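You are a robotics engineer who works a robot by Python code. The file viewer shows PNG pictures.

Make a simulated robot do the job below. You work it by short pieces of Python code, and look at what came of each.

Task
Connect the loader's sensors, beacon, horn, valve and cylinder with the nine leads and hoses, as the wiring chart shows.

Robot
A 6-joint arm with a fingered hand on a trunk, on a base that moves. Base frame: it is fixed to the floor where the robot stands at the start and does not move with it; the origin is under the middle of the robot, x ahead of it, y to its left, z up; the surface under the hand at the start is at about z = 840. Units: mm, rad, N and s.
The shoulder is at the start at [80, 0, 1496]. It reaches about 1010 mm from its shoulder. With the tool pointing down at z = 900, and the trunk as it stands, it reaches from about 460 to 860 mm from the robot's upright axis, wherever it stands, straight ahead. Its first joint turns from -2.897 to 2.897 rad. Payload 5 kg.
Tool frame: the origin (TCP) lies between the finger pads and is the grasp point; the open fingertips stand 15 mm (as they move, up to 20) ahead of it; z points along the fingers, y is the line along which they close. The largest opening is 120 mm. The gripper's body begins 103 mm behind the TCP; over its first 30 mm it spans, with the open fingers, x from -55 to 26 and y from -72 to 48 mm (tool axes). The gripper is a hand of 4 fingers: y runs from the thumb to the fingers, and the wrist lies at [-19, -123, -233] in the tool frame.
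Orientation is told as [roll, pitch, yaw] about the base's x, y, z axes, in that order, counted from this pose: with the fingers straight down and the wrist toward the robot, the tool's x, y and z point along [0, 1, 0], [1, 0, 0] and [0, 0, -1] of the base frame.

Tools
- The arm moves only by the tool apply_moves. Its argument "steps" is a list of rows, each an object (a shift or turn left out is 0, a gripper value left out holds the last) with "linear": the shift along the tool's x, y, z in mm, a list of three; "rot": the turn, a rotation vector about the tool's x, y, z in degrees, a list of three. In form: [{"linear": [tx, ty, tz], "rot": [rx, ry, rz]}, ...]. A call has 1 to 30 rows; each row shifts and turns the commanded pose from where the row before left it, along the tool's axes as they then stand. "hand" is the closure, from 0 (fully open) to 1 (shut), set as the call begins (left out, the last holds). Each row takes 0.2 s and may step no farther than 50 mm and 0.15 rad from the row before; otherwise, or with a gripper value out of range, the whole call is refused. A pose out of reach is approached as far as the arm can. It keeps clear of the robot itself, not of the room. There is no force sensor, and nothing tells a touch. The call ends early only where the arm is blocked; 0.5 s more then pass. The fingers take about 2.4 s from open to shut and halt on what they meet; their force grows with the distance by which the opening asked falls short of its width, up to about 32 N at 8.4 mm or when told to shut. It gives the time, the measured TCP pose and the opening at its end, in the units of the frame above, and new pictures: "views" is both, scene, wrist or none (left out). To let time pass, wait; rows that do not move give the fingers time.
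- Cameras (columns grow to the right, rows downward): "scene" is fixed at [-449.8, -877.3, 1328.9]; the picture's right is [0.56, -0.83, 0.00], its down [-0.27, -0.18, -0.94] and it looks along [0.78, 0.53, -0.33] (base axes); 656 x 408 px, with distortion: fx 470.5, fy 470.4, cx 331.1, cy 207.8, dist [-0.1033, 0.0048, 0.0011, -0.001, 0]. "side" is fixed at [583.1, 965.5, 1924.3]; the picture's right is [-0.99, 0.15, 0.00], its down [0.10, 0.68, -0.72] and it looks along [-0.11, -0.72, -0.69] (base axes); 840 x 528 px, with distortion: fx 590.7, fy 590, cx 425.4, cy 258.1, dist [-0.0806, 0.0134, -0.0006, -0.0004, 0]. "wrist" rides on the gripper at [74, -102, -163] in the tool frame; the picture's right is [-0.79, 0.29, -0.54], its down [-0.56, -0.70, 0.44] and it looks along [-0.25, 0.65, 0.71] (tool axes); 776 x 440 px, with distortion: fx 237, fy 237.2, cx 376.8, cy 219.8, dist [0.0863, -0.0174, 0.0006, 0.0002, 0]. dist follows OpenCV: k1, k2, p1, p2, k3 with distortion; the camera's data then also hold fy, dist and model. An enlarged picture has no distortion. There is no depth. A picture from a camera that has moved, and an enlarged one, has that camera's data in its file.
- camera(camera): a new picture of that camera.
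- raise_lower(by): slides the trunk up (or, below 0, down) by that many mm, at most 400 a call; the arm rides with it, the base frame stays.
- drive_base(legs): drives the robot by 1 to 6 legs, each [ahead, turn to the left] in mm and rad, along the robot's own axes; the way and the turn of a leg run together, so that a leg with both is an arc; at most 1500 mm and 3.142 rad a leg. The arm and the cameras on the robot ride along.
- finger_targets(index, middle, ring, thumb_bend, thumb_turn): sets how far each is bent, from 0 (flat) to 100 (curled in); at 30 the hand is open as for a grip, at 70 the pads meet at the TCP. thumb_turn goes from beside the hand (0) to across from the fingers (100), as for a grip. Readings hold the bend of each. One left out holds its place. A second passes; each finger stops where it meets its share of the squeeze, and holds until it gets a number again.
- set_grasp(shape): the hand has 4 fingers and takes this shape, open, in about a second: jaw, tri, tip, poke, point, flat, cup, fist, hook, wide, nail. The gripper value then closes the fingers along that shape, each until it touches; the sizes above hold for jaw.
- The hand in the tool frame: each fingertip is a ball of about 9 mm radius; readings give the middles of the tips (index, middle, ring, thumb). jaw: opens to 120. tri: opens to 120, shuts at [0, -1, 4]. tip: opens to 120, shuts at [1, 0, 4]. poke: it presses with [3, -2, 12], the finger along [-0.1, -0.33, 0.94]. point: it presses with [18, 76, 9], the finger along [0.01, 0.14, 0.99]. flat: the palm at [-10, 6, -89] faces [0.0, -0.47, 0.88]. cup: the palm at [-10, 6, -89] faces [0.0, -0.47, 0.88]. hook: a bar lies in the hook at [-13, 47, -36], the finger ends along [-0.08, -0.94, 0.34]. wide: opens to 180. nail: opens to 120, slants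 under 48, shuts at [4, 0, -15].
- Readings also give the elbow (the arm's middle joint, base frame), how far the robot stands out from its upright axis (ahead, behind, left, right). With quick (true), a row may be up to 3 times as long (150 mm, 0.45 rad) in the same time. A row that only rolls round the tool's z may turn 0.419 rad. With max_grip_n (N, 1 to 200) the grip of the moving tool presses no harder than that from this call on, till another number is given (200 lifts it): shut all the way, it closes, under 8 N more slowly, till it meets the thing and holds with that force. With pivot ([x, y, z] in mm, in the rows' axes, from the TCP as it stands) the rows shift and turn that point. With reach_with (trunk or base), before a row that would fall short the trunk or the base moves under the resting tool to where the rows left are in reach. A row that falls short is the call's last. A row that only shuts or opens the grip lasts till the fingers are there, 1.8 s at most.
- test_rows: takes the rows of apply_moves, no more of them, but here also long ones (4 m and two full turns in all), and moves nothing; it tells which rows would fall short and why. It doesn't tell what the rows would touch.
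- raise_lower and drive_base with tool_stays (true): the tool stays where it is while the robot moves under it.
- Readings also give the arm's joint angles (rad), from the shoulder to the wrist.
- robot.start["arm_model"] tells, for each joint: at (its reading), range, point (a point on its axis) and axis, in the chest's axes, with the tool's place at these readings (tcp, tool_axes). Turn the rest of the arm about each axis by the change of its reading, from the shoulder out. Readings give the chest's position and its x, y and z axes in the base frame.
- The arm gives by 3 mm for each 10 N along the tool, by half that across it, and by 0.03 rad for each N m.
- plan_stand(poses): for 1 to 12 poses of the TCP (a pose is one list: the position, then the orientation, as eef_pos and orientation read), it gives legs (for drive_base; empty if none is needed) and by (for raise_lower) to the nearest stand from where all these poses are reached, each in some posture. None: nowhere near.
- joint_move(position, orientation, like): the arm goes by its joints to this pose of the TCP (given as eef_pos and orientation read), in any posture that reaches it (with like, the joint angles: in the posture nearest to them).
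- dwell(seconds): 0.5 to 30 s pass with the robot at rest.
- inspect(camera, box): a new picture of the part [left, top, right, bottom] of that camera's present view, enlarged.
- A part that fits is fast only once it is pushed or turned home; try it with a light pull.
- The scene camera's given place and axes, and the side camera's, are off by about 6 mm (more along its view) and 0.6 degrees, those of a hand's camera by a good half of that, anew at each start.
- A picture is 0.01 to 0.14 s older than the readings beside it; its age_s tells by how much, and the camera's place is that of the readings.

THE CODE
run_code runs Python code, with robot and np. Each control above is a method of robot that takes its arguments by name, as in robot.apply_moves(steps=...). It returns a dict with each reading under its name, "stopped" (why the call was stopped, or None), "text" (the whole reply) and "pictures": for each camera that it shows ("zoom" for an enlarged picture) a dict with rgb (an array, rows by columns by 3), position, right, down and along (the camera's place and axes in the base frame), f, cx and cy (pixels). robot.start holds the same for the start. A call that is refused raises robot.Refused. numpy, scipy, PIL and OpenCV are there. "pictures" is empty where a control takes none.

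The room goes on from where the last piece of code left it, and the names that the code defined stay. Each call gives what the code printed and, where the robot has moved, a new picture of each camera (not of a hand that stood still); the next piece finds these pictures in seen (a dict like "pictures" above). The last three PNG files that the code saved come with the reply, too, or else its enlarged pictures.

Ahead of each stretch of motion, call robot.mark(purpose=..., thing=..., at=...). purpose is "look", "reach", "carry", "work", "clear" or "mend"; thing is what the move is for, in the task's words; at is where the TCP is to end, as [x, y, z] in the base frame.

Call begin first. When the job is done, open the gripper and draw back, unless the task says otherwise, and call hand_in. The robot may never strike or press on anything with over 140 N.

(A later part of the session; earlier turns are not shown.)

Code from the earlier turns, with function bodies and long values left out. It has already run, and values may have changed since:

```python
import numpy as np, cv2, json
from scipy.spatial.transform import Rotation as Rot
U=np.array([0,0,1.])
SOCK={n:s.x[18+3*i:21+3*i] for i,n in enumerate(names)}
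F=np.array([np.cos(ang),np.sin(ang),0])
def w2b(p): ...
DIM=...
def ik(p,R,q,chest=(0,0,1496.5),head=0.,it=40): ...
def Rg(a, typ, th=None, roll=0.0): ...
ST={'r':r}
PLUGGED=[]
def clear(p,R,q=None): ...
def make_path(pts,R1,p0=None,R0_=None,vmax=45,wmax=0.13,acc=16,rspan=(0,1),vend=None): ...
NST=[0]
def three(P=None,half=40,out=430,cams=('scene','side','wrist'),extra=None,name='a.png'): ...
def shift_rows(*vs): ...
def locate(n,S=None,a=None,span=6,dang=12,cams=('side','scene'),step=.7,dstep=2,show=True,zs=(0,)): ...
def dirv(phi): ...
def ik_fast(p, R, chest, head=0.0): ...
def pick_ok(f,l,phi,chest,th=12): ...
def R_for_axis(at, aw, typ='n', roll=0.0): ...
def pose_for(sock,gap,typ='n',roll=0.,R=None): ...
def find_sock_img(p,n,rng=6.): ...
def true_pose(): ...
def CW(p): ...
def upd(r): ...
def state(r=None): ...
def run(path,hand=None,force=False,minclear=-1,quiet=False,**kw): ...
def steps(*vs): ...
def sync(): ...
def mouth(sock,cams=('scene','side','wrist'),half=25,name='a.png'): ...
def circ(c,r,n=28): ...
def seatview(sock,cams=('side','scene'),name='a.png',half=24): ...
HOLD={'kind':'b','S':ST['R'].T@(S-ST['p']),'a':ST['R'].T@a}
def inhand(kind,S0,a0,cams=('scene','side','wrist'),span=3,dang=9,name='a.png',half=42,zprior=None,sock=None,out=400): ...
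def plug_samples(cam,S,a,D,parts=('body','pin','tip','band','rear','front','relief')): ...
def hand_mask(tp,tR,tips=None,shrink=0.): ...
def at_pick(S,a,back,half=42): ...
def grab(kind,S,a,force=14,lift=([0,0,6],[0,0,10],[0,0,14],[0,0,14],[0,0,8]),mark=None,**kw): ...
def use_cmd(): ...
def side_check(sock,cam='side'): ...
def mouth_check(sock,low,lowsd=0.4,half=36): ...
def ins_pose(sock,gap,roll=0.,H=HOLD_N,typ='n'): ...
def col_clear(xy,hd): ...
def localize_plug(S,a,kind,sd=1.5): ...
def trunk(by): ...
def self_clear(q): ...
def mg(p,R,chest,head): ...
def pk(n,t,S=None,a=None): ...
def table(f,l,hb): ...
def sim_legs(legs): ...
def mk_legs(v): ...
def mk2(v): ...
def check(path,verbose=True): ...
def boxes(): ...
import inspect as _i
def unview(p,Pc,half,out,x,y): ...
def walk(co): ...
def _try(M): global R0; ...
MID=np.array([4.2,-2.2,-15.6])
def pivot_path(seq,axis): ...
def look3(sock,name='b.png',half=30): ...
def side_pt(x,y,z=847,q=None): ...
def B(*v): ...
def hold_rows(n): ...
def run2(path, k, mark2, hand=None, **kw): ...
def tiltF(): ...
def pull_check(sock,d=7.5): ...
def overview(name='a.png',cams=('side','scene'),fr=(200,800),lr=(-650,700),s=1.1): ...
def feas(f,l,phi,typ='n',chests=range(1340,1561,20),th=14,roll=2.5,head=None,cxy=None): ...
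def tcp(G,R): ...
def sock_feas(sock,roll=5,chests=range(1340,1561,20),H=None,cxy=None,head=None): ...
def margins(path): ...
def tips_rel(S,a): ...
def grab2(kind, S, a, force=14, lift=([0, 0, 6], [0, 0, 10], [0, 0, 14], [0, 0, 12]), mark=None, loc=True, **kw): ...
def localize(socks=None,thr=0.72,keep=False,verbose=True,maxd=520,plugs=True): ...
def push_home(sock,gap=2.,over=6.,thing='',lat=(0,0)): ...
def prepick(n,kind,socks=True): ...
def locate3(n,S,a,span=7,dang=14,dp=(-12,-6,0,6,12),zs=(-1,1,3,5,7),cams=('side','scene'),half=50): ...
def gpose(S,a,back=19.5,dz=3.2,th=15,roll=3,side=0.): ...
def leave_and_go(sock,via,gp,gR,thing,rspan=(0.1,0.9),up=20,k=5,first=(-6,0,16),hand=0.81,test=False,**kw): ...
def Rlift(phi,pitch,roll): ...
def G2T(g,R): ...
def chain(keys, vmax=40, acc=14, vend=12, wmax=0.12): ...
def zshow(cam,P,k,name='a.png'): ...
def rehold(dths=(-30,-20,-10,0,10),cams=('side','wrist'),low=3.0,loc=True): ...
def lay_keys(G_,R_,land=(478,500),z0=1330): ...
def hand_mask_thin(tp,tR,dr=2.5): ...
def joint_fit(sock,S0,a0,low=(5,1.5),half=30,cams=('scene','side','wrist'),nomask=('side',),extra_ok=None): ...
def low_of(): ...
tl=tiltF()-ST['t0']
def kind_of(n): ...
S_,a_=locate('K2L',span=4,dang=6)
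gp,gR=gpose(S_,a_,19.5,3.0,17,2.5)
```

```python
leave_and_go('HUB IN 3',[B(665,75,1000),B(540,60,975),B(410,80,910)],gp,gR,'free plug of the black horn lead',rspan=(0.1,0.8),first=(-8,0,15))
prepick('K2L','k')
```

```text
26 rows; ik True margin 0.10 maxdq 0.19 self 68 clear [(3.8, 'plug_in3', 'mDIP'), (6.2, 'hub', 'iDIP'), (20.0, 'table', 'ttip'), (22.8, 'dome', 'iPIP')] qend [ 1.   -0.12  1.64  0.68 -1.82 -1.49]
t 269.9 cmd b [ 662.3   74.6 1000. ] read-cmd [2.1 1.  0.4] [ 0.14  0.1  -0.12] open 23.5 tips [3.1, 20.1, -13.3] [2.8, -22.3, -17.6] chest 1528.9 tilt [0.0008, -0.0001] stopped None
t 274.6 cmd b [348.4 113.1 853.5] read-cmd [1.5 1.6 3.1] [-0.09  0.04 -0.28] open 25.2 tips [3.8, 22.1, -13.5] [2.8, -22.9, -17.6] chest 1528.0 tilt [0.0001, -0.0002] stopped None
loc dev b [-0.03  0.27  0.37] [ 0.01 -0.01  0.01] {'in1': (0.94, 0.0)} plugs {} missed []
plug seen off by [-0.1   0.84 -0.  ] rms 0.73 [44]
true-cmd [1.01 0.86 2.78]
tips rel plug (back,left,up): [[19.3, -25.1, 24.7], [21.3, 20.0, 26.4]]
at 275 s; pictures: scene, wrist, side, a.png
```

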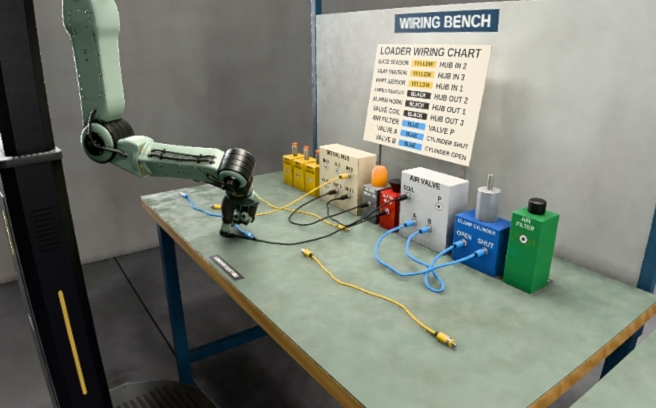

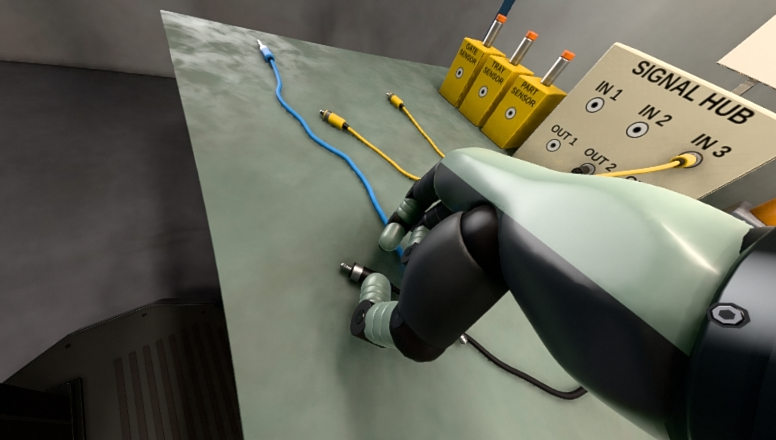

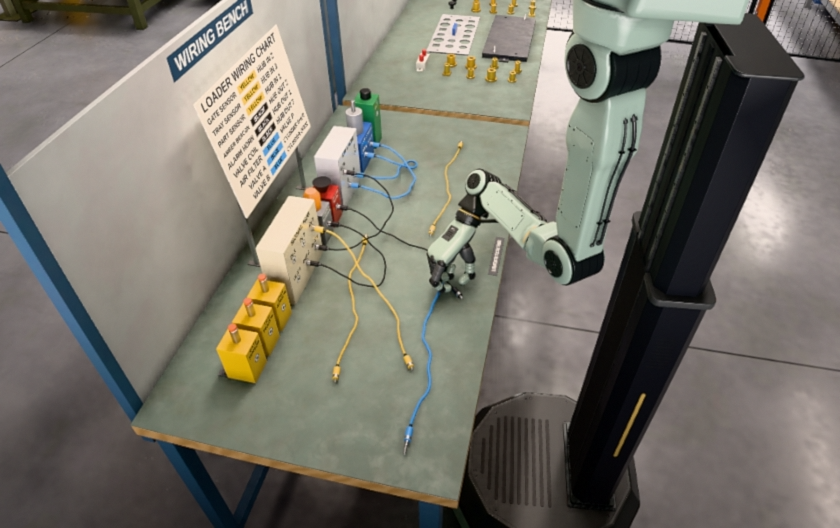

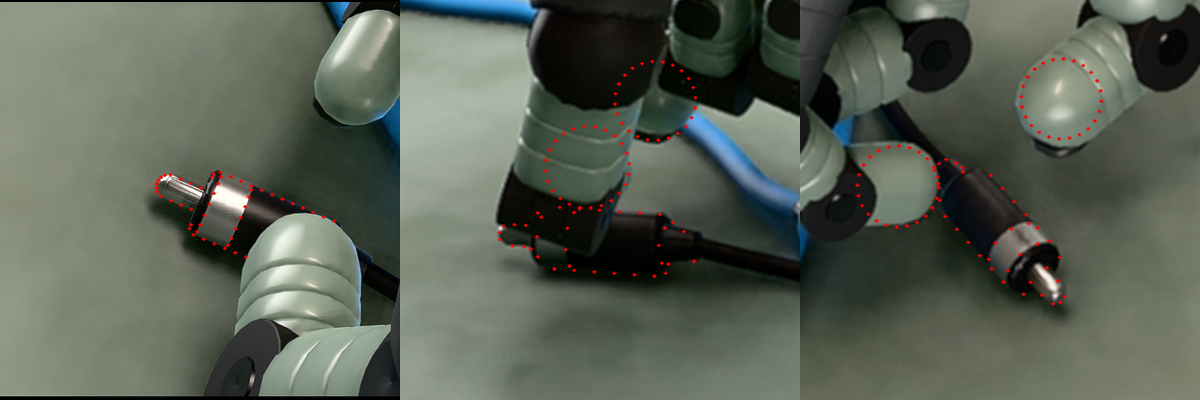

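```python
sync()
gp,gR=gpose(S_,a_,19.5,2.6,17,3)
run(make_path([gp+U*8,gp],gR,acc=10,vend=6),minclear=-3,quiet=True)
ok=grab2('k',S_,a_,14,lift=([0,0,4],[0,-3,6]),mark=dict(purpose='carry',thing='black horn lead plug to HUB OUT 1',at=(SOCK['out1']-F*20).tolist()),zprior=(3.0,1.2))
if ok:
    p_,R_=pose_for('out1',24,'n',0); G_=w2b(p_+R_@MID)
    p1,R1=pose_for('out1',-10,'n',0); print(clear(p1,R1)[:4])
    Rh=lambda phi,pt=0,roll=2: Rg(dirv(phi),'n',th=17+pt,roll=roll)
    path=chain([((340,45,868),Rh(150)),((352,22,895),Rh(150,0,6)),((400,85,945),Rh(125,4,8)),((490,175,975),Rh(80,4,6)),((590,208,975),Rh(30,2,3)),((G_[0]-16,G_[1]+3,G_[2]+26),R_),(tuple(G_),R_)],vmax=34,acc=12,vend=8)
    print(check(path),margins(path))
```

```text
true-cmd [1.01 0.86 2.78] [ 0.06  0.16 -0.21]
t 275.7 cmd b [348.5 113.2 833.1] read-cmd [-0.7  0.6  1.6] [0.04 0.07 0.18] open 25.3 tips [3.8, 22.1, -13.5] [2.9, -21.9, -16.9] chest 1527.8 tilt [-0.0004, 0.0001] stopped None
t 277.8 cmd b [348.5 113.2 833.1] read-cmd [-0.6  0.5  1.1] [0.04 0.07 0.18] open 6.9 tips [6.7, 9.9, -15.7] [2.8, -15.7, -18.3] chest 1527.7 tilt [-0.0003, 0.0] stopped None
t 278.7 cmd b [348.5 110.2 843.1] read-cmd [ 0.4  1.1 -0.8] [0.16 0.02 0.13] open 5.4 tips [5.1, 10.1, -13.8] [3.0, -16.2, -17.1] chest 1527.6 tilt [-0.0001, -0.0001] stopped None
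loc dev b [ 0.23 -1.05 -0.95] [-0.01  0.03 -0.04] {'in1': (0.94, 0.1)} plugs {} missed []
in hand: back 19.5 low 6.96 y -2.35 theta 13.6 yaw -3.4 rms 0.85 ['scene', 'side', 'wrist'] [22, 31, 45] sd [0.05 0.04 0.07] [0.18 0.2 ]
[(1.9, 'plug_out2', 'iDIP'), (10.2, 'hub', 'iPIP'), (16.1, 'sens', 'tIP'), (46.5, 'stalk', 'tIP')]
31 rows; ik True margin -0.07 maxdq 0.26 self -5 clear [(9.6, 'table', 'ttip'), (10.4, 'plug_out2', 'iDIP'), (44.0, 'hub', 'tIP'), (46.1, 'sens', 'tIP')] qend [-0.11  0.34  1.2  -0.68 -1.54  1.96]
(np.False_, [(9.6, 'table', 'ttip'), (10.4, 'plug_out2', 'iDIP'), (44.0, 'hub', 'tIP'), (46.1, 'sens', 'tIP')]) [(4, 0.18), (4, 0.13), (4, 0.06), (4, 0.0), (4, -0.07), (4, -0.06), (4, -0.01), (4, 0.05), (4, 0.14), (4, 0.23), (4, 0.34), (4, 0.46), (2, 0.56), (2, 0.52), (2, 0.5), (2, 0.49), (2, 0.48), (2, 0.49), (2, 0.5), (2, 0.53), (2, 0.57), (2, 0.61), (2, 0.66), (4, 0.6), (4, 0.52), (4, 0.45), (4, 0.4), (4, 0.37), (4, 0.42), (4, 0.45), (4, 0.47)]
at 279 s; pictures: scene, wrist, side, a.png
```

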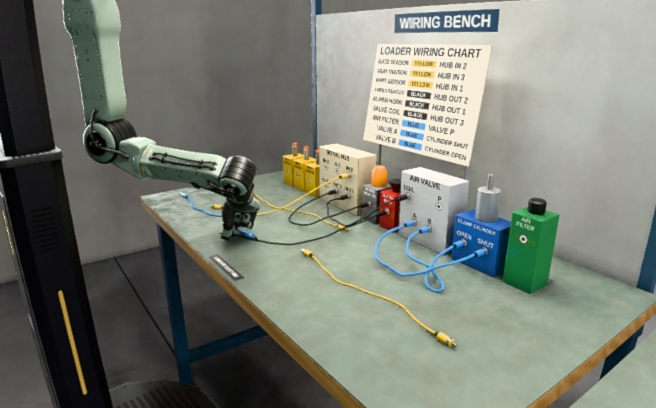

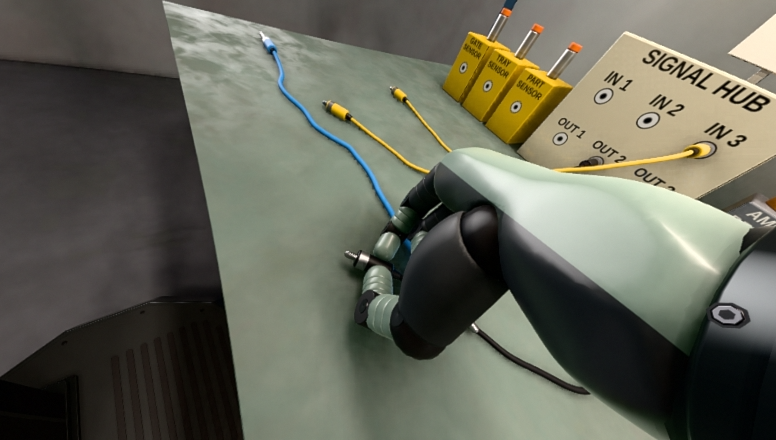

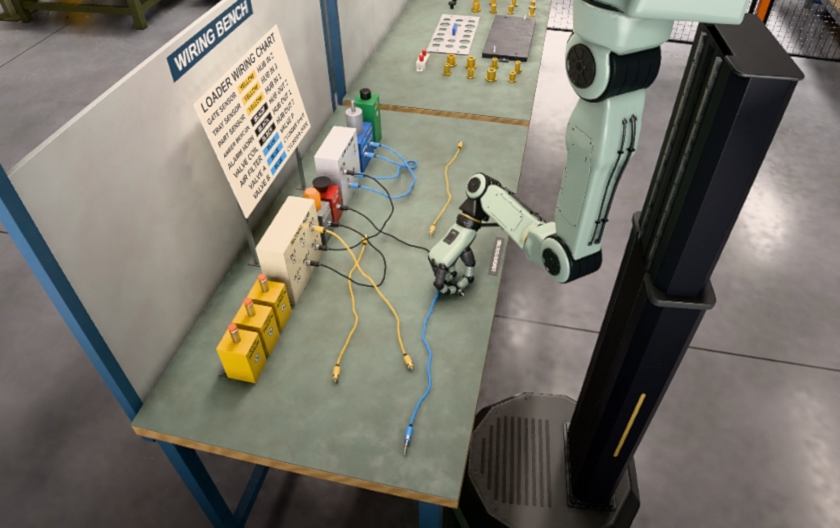

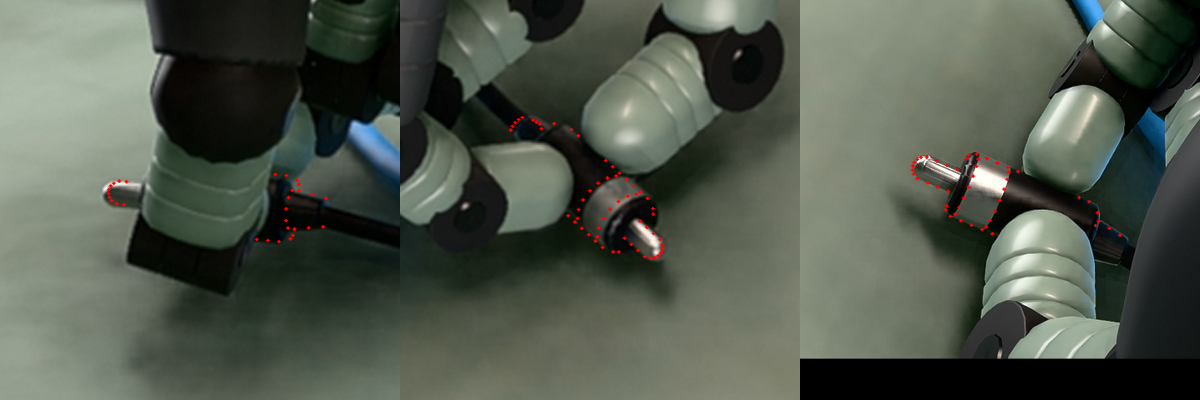

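```python
HOLD['S']=HOLD['S']-np.array([0,0,2.0])
for roll in (0,-4,-8,-12):
    p1,R1=pose_for('out1',-12,'n',roll); print(roll,clear(p1,R1)[:4])
p_,R_=pose_for('out1',24,'n',-7); G_=w2b(p_+R_@MID)
for v in range(3):
    k0=[[((345,50,866),Rh(132,2,6)),((362,25,890),Rh(122,4,14)),((425,80,940),Rh(100,6,16))],
        [((345,50,866),Rh(128,0,6)),((362,25,890),Rh(115,0,14)),((425,80,940),Rh(90,0,14))],
        [((348,50,866),Rh(130,0,8)),((370,25,890),Rh(122,-4,18)),((435,80,940),Rh(105,0,18))]][v]
    path=chain(k0+[((505,170,975),Rh(70,6,10)),((595,208,975),Rh(28,2,8)),((G_[0]-16,G_[1]+3,G_[2]+26),R_),(tuple(G_),R_)],vmax=34,acc=12,vend=8)
    print(check(path),margins(path)[:14])
```

```text
0 [(0.7, 'plug_out2', 'iDIP'), (7.7, 'hub', 'iPIP'), (14.3, 'sens', 'tIP'), (44.7, 'stalk', 'tIP')]
-4 [(3.3, 'plug_out2', 'iDIP'), (7.7, 'hub', 'iPIP'), (14.0, 'sens', 'tIP'), (44.0, 'stalk', 'tMP')]
-8 [(6.2, 'plug_out2', 'iDIP'), (7.7, 'hub', 'iPIP'), (13.8, 'sens', 'tIP'), (37.0, 'stalk', 'cam')]
-12 [(7.7, 'hub', 'iPIP'), (9.2, 'plug_out2', 'iDIP'), (13.3, 'sens', 'tMP'), (27.2, 'stalk', 'cam')]
27 rows; ik True margin 0.11 maxdq 0.32 self -17 clear [(9.5, 'table', 'ttip'), (12.3, 'plug_out2', 'iDIP'), (43.7, 'hub', 'tIP'), (45.4, 'sens', 'tIP')] qend [-0.16  0.37  1.1  -0.8  -1.54  2.02]
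(np.False_, [(9.5, 'table', 'ttip'), (12.3, 'plug_out2', 'iDIP'), (43.7, 'hub', 'tIP'), (45.4, 'sens', 'tIP')]) [(4, 0.19), (4, 0.16), (4, 0.12), (4, 0.11), (4, 0.13), (4, 0.18), (4, 0.28), (4, 0.41), (4, 0.55), (2, 0.63), (2, 0.55), (2, 0.51), (2, 0.5), (2, 0.5)]
27 rows; ik True margin 0.16 maxdq 0.32 self -16 clear [(9.5, 'table', 'ttip'), (12.3, 'plug_out2', 'iDIP'), (43.7, 'hub', 'tIP'), (45.4, 'sens', 'tIP')] qend [-0.16  0.37  1.1  -0.8  -1.54  2.02]
(np.False_, [(9.5, 'table', 'ttip'), (12.3, 'plug_out2', 'iDIP'), (43.7, 'hub', 'tIP'), (45.4, 'sens', 'tIP')]) [(4, 0.19), (4, 0.17), (4, 0.16), (4, 0.18), (4, 0.21), (4, 0.27), (4, 0.37), (4, 0.5), (2, 0.66), (2, 0.59), (2, 0.53), (2, 0.5), (2, 0.5), (2, 0.51)]
27 rows; ik True margin 0.15 maxdq 0.32 self -17 clear [(9.5, 'table', 'ttip'), (12.3, 'plug_out2', 'iDIP'), (43.7, 'hub', 'tIP'), (45.4, 'sens', 'tIP')] qend [-0.16  0.37  1.1  -0.8  -1.54  2.02]
(np.False_, [(9.5, 'table', 'ttip'), (12.3, 'plug_out2', 'iDIP'), (43.7, 'hub', 'tIP'), (45.4, 'sens', 'tIP')]) [(4, 0.19), (4, 0.16), (4, 0.15), (4, 0.17), (4, 0.2), (4, 0.26), (4, 0.36), (4, 0.48), (4, 0.61), (2, 0.62), (2, 0.56), (2, 0.52), (2, 0.5), (2, 0.5)]
at 279 s; pictures: none, as the robot has not moved
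```

```python
def selfs(path):
    q=ST['q'].copy(); out=[]
    for p,R in path:
        q,ok=ik(p,R,q,ST['chest'],ST['head']); out.append(int(self_clear(q)))
    return out
print(selfs(path),[w2b(p+R@MID).round(0).tolist() for p,R in path[7:16]])
for v in range(3):
    k0=[[((345,50,866),Rh(128,0,6)),((362,25,890),Rh(115,0,14)),((435,55,935),Rh(85,0,12)),((530,130,970),Rh(45,2,6)),((605,198,972),Rh(15,2,7))],
        [((345,50,866),Rh(128,0,6)),((362,25,890),Rh(115,0,12)),((445,60,935),Rh(95,0,6)),((545,140,970),Rh(65,0,2)),((610,200,972),Rh(22,0,6))],
        [((345,50,866),Rh(128,0,6)),((362,25,890),Rh(110,0,12)),((430,60,935),Rh(65,8,8)),((520,140,970),Rh(30,8,4)),((605,200,972),Rh(8,2,7))]][v]
    path=chain(k0+[((G_[0]-16,G_[1]+3,G_[2]+26),R_),(tuple(G_),R_)],vmax=34,acc=12,vend=8)
    print(check(path)[0],selfs(path)); globals()['pv%d'%v]=path
```

```text
[75, 82, 87, 87, 85, 81, 74, 63, 47, 28, 8, -7, -16, -17, -11, 0, 20, 46, 74, 93, 107, 122, 137, 153, 163, 167, 169] [[436.0, 81.0, 941.0], [452.0, 103.0, 952.0], [465.0, 124.0, 961.0], [476.0, 143.0, 968.0], [489.0, 159.0, 973.0], [504.0, 170.0, 975.0], [520.0, 177.0, 975.0], [536.0, 184.0, 975.0], [550.0, 190.0, 975.0]]
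26 rows; ik True margin 0.16 maxdq 0.33 self -7 clear [(9.5, 'table', 'ttip'), (12.3, 'plug_out2', 'iDIP'), (43.7, 'hub', 'tIP'), (45.4, 'sens', 'tIP')] qend [-0.16  0.37  1.1  -0.8  -1.54  2.02]
False [75, 80, 85, 85, 84, 78, 72, 63, 53, 41, 28, 13, 0, -6, -5, 6, 26, 52, 83, 101, 118, 136, 154, 163, 167, 169]
26 rows; ik True margin 0.16 maxdq 0.26 self 42 clear [(9.5, 'table', 'ttip'), (12.3, 'plug_out2', 'iDIP'), (43.7, 'hub', 'tIP'), (45.4, 'sens', 'tIP')] qend [-0.16  0.37  1.1  -0.8  -1.54  2.02]
True [75, 80, 85, 85, 83, 78, 73, 67, 61, 52, 45, 41, 42, 44, 48, 57, 71, 86, 97, 110, 124, 138, 154, 163, 167, 169]
26 rows; ik True margin 0.17 maxdq 0.42 self -35 clear [(9.5, 'table', 'ttip'), (12.3, 'plug_out2', 'iDIP'), (43.7, 'hub', 'tIP'), (45.4, 'sens', 'tIP')] qend [-0.16  0.37  1.1  -0.8  -1.54  2.02]
False [75, 81, 85, 84, 82, 77, 73, 68, 62, 54, 43, 28, 10, -9, -28, -35, -24, 3, 44, 88, 114, 136, 154, 163, 167, 169]
at 279 s; pictures: none, as the robot has not moved
```

```python
run(pv1[:17],max_grip_n=20,quiet=True)
rest=pv1[17:]
zshow('scene',B(540,60,890),3.2,'a.png'); zshow('side',B(520,80,870),3,'b.png');
```

```text
t 282.8 cmd b [590.6 182.6 955.8] read-cmd [-1.7  2.1  0.8] [-0.05 -0.11  0.24] open 3.2 tips [7.2, 9.6, -13.5] [3.2, -16.7, -15.7] chest 1527.7 tilt [-0.0003, -0.0002] stopped None
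at 283 s; pictures: scene, wrist, side, a.png, b.png
```

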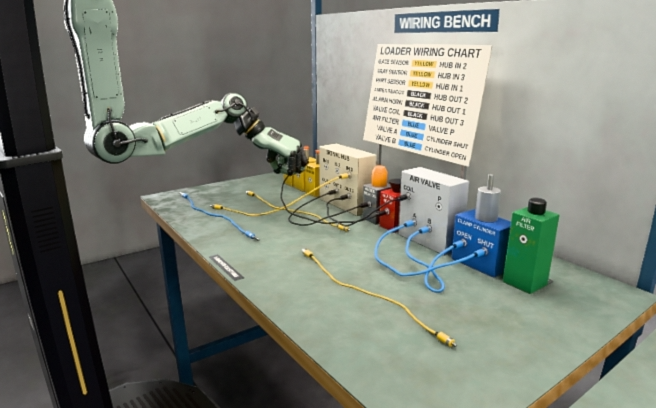

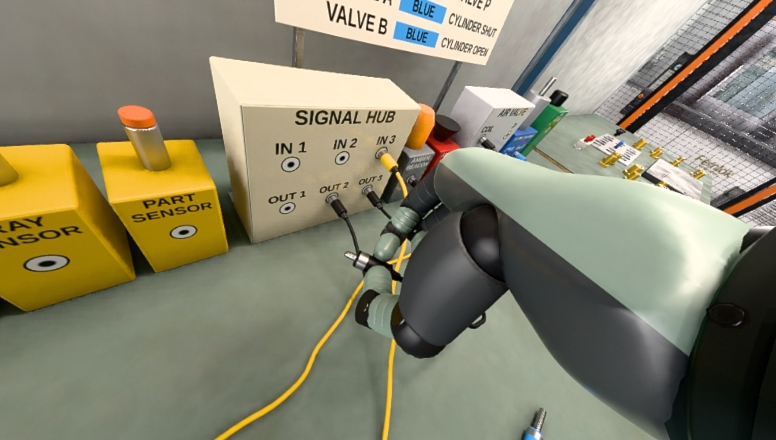

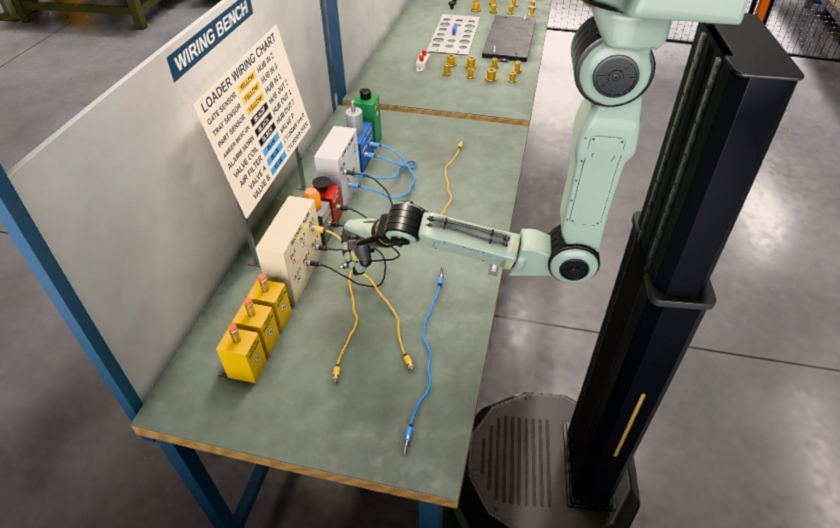

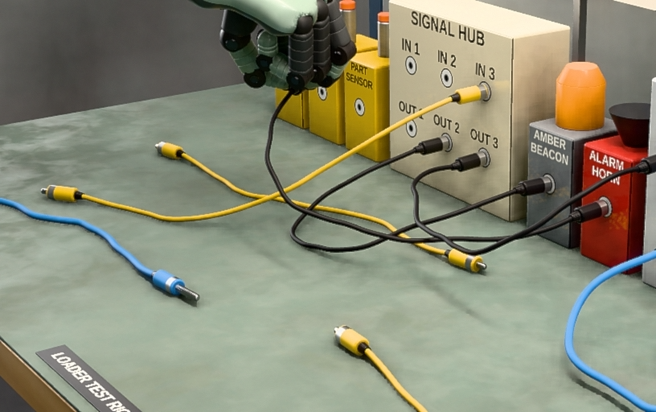

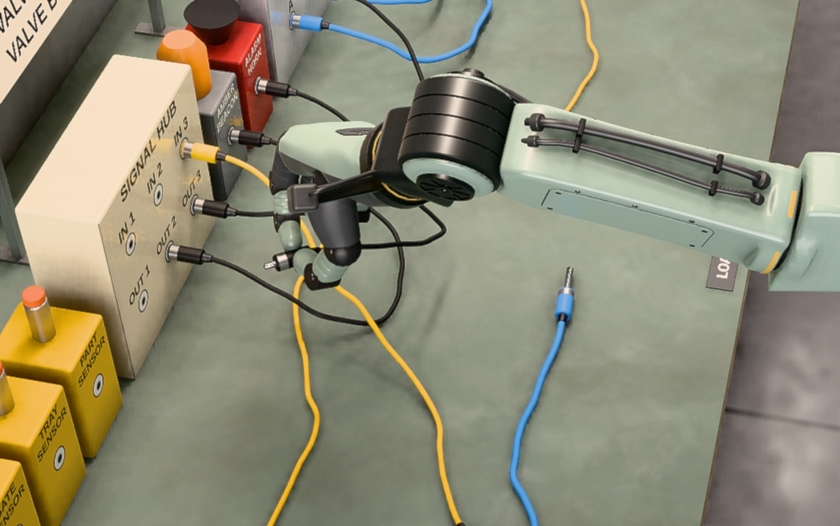

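```python
path=chain([((622,203,962),Rh(14,0,7)),((G_[0]-16,G_[1]+3,G_[2]+26),R_),(tuple(G_),R_)],vmax=30,acc=12,vend=8)
run(path,max_grip_n=22)
St_,at_=rehold(dths=(-12,12),low=4.5,cams=('wrist',))
St_,at_=joint_fit('out1',St_,at_)
```

```text
10 rows; ik True margin 0.37 maxdq 0.16 self 76 clear [(12.3, 'plug_out2', 'iDIP'), (43.7, 'hub', 'tIP'), (45.4, 'sens', 'tIP'), (76.2, 'plug_in3', 'iPIP')] qend [-0.16  0.37  1.1  -0.8  -1.54  2.02]
t 285.6 cmd b [669.8 194.9 884.2] read-cmd [1.  0.7 0.8] [-0.24 -0.11  0.14] open 3.2 tips [6.1, 9.9, -12.8] [3.2, -16.7, -15.7] chest 1528.8 tilt [0.0002, 0.0] stopped None
loc dev b [ 1.01 -0.78 -0.  ] [-0.01 -0.02  0.02] {} plugs {'in3': (0.67, 0.2), 'out2': (0.56, 0.2), 'out3': (0.63, 0.33)} missed ['part', 'in1', 'in2', 'out1']
coarse 3.4 0.0
in hand: back 20.4 low 5.72 y -4.38 theta 14.7 yaw -0.1 rms 0.76 ['wrist'] [50] sd [0.2  0.32 0.47] [0.47 0.56]
theta 12.7 yaw -1.7 rms 0.67 [23, 3, 47] tip-socket [-23.27  -0.12  -3.21] axis L -1.3 U 1.3
at 286 s; pictures: scene, wrist, side, a.png
```

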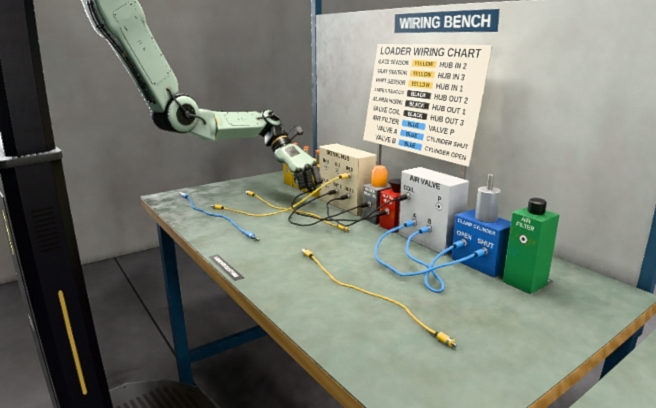

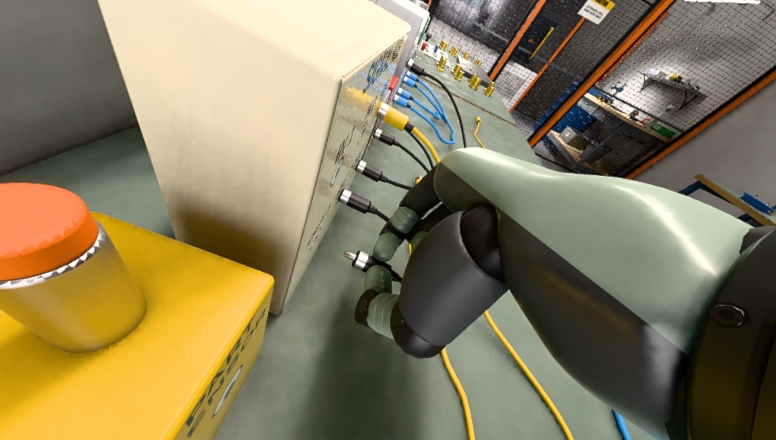

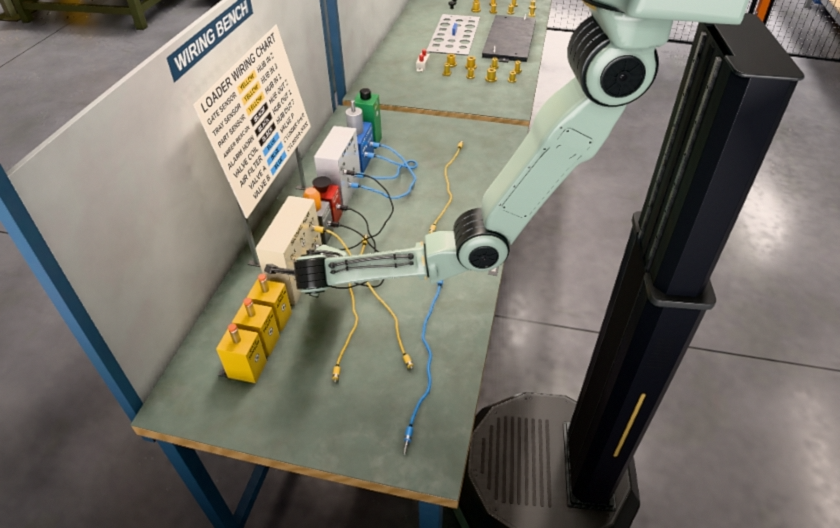

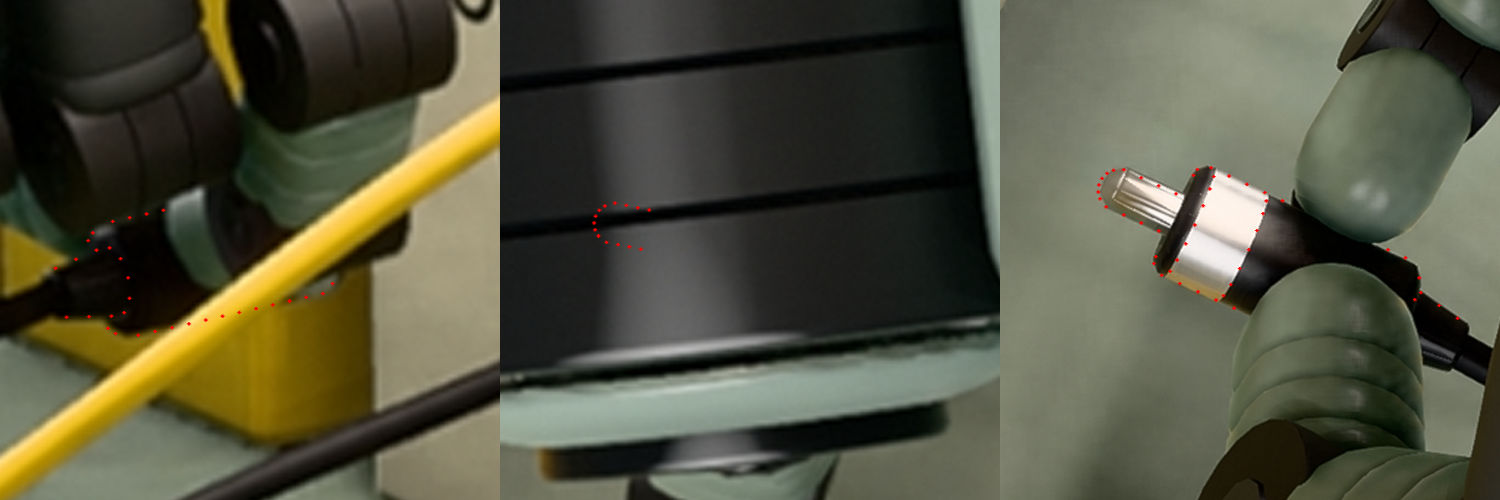

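```python
def to_mouth(sock,roll,St,at,gap=2.5,cams=('scene','side','wrist'),off=(0,0,0)):
    HOLD['S'],HOLD['a']=St,at; print('low,back',low_of())
    sync()
    p,R=pose_for(sock,gap,'n',roll); p=p+B(*off); print('seated clear',clear(p+F*(gap+10),R)[:3])
    run(make_path([p-F*8,p],R,acc=10,vend=5),quiet=True)
    Z_,ob=localize(thr=0.62)
    if len(ob)<2: use_cmd(); print('pose from command')
    return joint_fit(sock,HOLD['S'],HOLD['a'],cams=cams)
St_,at_=to_mouth('out1',-7,St_,at_,cams=('scene','wrist'),off=(-0.5,0,-0.7))
```

```text
low,back (8.15, 20.1)
true-cmd [-0.51  0.46 -0.69] [-0.23 -0.14  0.3 ]
seated clear [(7.2, 'plug_out2', 'iDIP'), (9.4, 'hub', 'iPIP'), (17.6, 'sens', 'tIP')]
t 286.9 cmd b [689.5 194.9 886.6] read-cmd [ 0.3 -0.  -0.2] [ 0.07  0.08 -0.33] open 3.2 tips [4.7, 10.3, -13.7] [3.2, -16.7, -15.7] chest 1528.7 tilt [0.0002, 0.0] stopped None
loc dev b [0. 0. 0.] [0. 0. 0.] {} plugs {} missed []
pose from command
theta 13.9 yaw -0.1 rms 0.63 [28, 43] tip-socket [-3.16 -0.92 -1.29] axis L -1.8 U -1.1
at 287 s; pictures: scene, wrist, side, a.png
```

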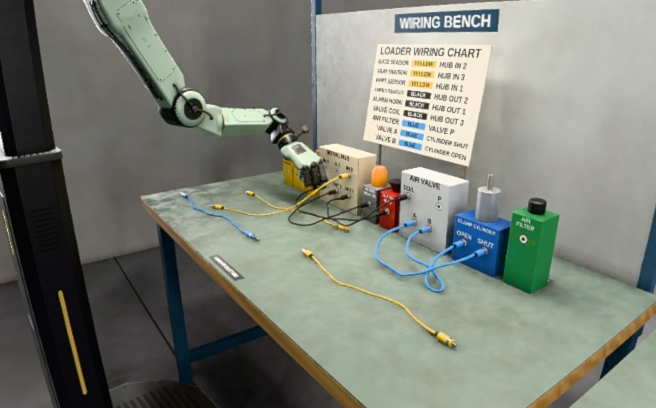

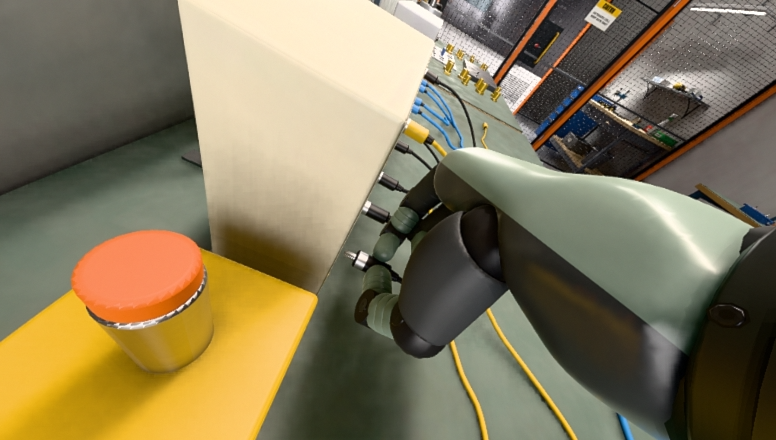

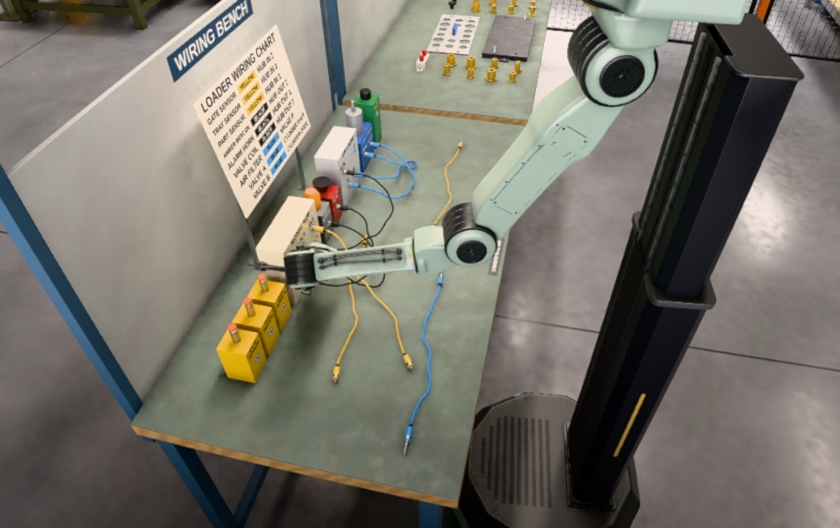

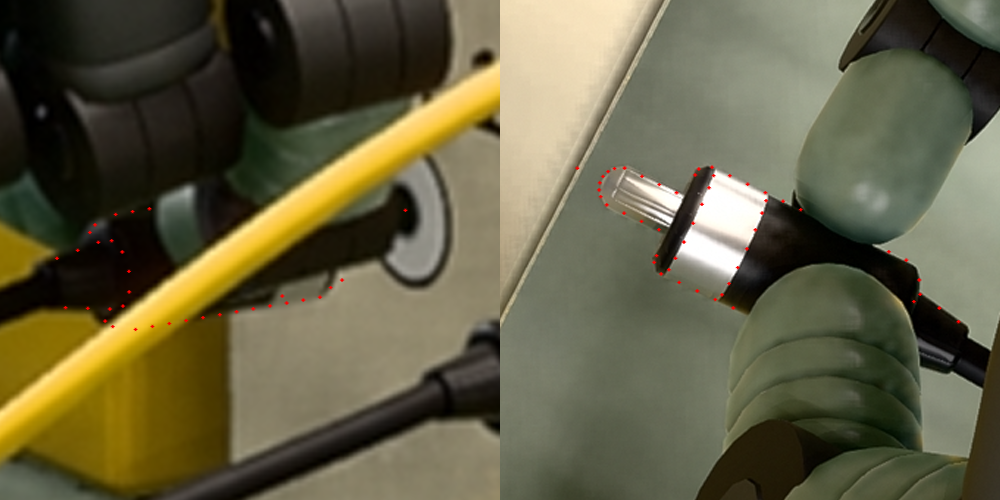

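```python
def unocc(o,P,grow=0.5):
    ob_,Pb=w2b(o),w2b(np.atleast_2d(P)); d=ob_-Pb; ok=np.ones(len(Pb),bool)
    for k,(lo,hi) in boxes().items():
        if k not in ('sens','hub','bh','valve','cyl','filter'): continue
        with np.errstate(divide='ignore',invalid='ignore'):
            t1=(lo-grow-Pb)/d; t2=(hi+grow-Pb)/d
        tn=np.minimum(t1,t2).max(1); tf=np.maximum(t1,t2).min(1); ok&=~((tn<tf)&(tf>0.005)&(tn<1))
    return ok
src=_i.getsource(localize).replace("and mk(cw,np.array([Pc,SOCK[n]-F*4])).all() and d@F>-3","and mk(cw,np.array([Pc,SOCK[n]-F*24])).all() and unocc(cw['position'],Pc).all()").replace("m2=lambda q,P: mk(q,P)&(P@F<SOCK[n]@F-1.0)","m2=lambda q,P: mk(q,P)&(P@F<SOCK[n]@F-1.0)&unocc(q['position'],P)")
LOC_SRC=src; exec(src)
Z_,ob=localize(thr=0.62); tp,tR=true_pose(); print('true-cmd',w2b(tp-ST['p']).round(2))
St_,at_=joint_fit('out1',HOLD['S'],HOLD['a'],cams=('scene','wrist'))
```

```text
loc dev b [-0.24 -0.49  0.07] [-0.02  0.01  0.  ] {} plugs {'in3': (0.46, 0.28), 'out2': (0.17, 0.21), 'out3': (0.9, 0.52)} missed []
true-cmd [-0.45  0.27  0.16]
theta 13.8 yaw -0.1 rms 0.58 [27, 43] tip-socket [-3.58 -0.9  -1.27] axis L -2.0 U -1.1
at 287 s; pictures: a.png
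```

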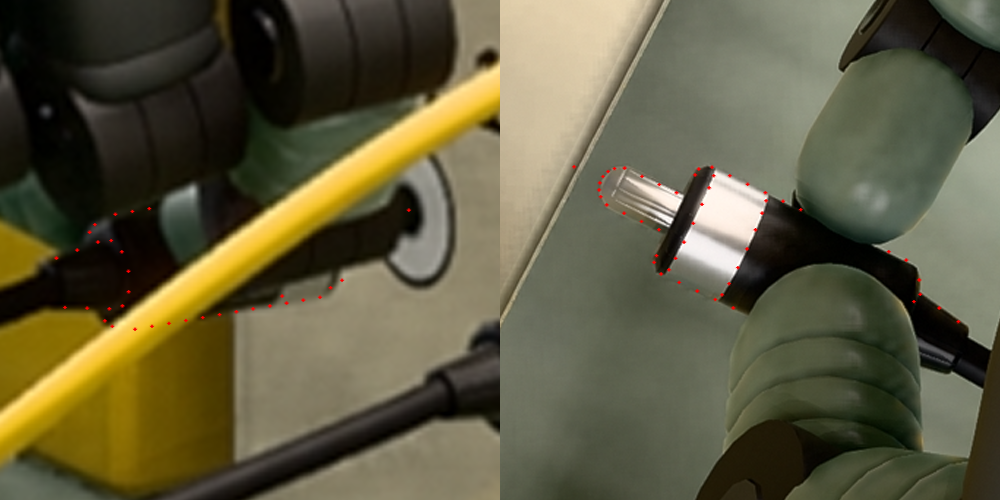

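```python
def true_up(sock,gain=0.9,gap=1.5):
    S,a=ST['plugw']; tip=S+a*DIM[HOLD['kind']]['Lp']; e=w2b(tip-SOCK[sock])
    Rd=Rot.from_rotvec(np.cross(a,F)*0.8).as_matrix()
    p=tip+Rd@(ST['p']-tip)+B(max(0,-e[0]-gap),-e[1]*gain,-e[2]*gain)
    run([(p,Rd@ST['R'])],quiet=True,minclear=-4); return min(gap,-e[0])
g_=true_up('out1')
push_home('out1',g_,8.5,'black horn lead plug into HUB OUT 1')
```

```text
t 287.5 cmd b [691.7 194.8 887.3] read-cmd [-0.2  1.1  0.2] [ 0.51  0.16 -0.23] open 3.5 tips [4.7, 10.3, -13.7] [3.2, -16.7, -15.7] chest 1528.8 tilt [-0.0001, 0.0] stopped None
t 288.7 cmd b [697.  194.8 887.3] read-cmd [-1.6  0.4 -0.2] [ 0.45  0.16 -0.23] open 3.6 tips [6.0, 9.4, -13.5] [3.9, -14.4, -16.6] chest 1528.5 tilt [-0.0002, 0.0001] stopped None
tilt change -0.0001 finger change 2.3
RESISTANCE AT MOUTH
at 289 s; pictures: scene, wrist, side, b.png
```

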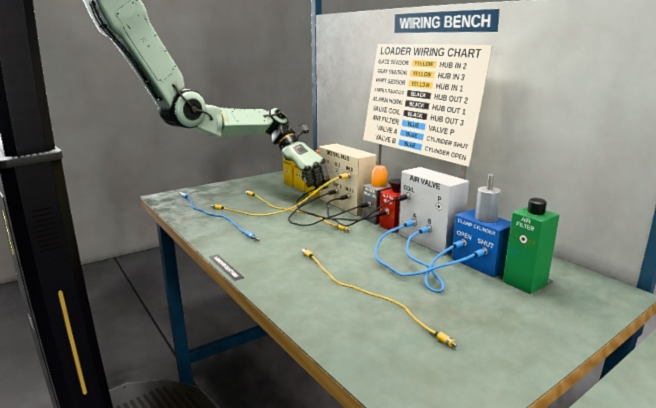

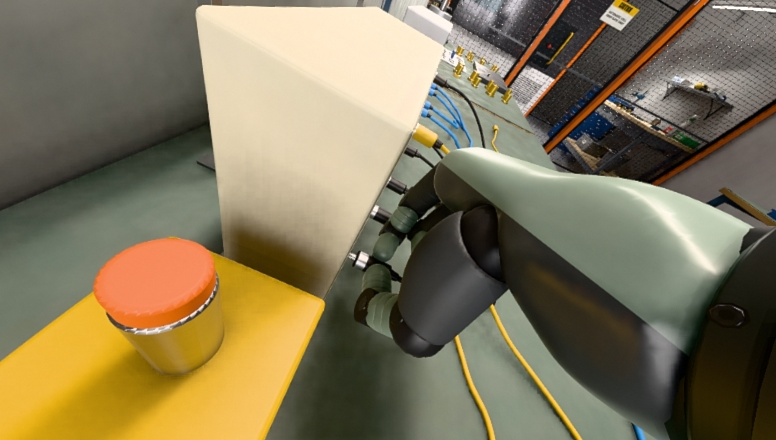

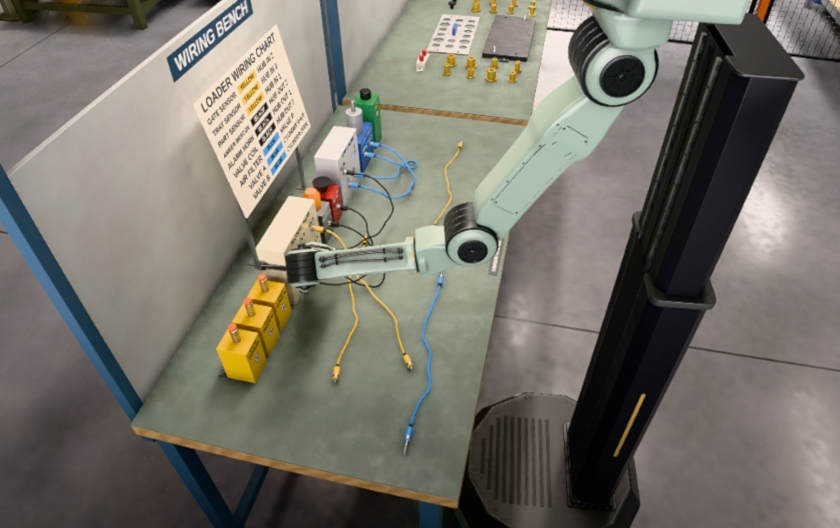

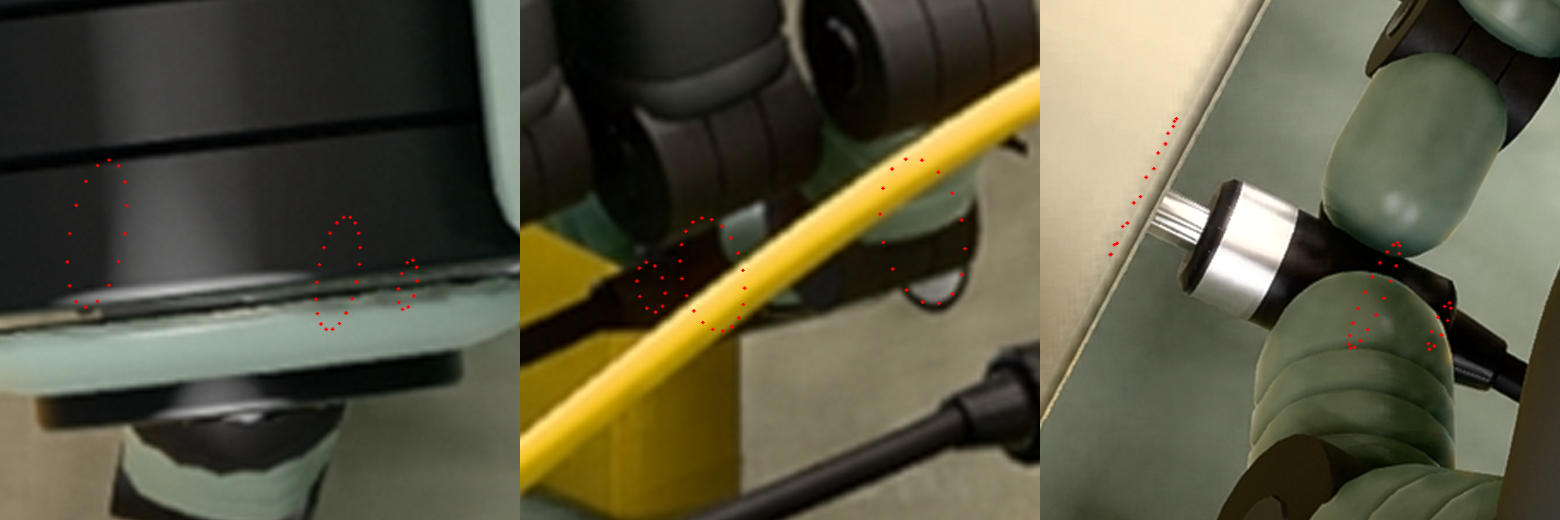

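```python
Z_,ob=localize(thr=0.62)
if len(ob)<2: use_cmd()
tp,tR=true_pose(); print('true-cmd',w2b(tp-ST['p']).round(2))
St_,at_=joint_fit('out1',St_,at_,cams=('scene','wrist'))
```

```text
loc dev b [ 1.45 -0.5   1.25] [-0.03 -0.01  0.03] {} plugs {'in3': (0.5, 0.17)} missed []
true-cmd [ 0.  0. -0.]
theta 12.6 yaw -1.7 rms 0.62 [24, 35] tip-socket [4.01 0.67 0.16] axis L 1.7 U 1.0
at 289 s; pictures: a.png
```

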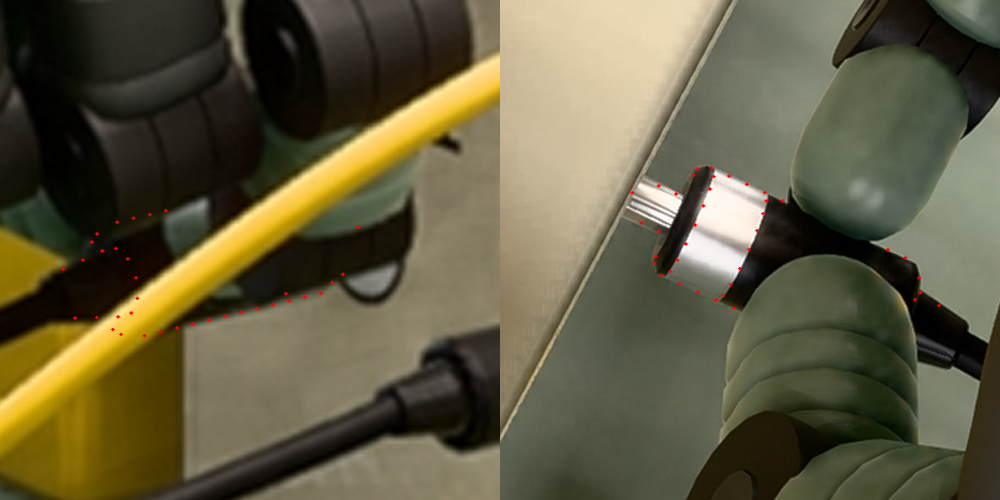

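```python
run(steps(*[[3.6,0,0]]*4),quiet=True,minclear=-9); tl=tiltF()-ST['t0']; print('tilt change',round(tl,4)); use_cmd(); ST['dev'][NST[0]]*=0; look3('out1')
```

```text
t 290.0 cmd b [711.4 194.8 887.3] read-cmd [-3.6  0.3 -0.1] [ 0.39  0.16 -0.29] open 2.8 tips [5.0, 11.3, -12.7] [2.1, -15.2, -16.9] chest 1527.2 tilt [-0.0009, 0.0004] stopped None
tilt change -0.0009
at 290 s; pictures: scene, wrist, side, b.png
```

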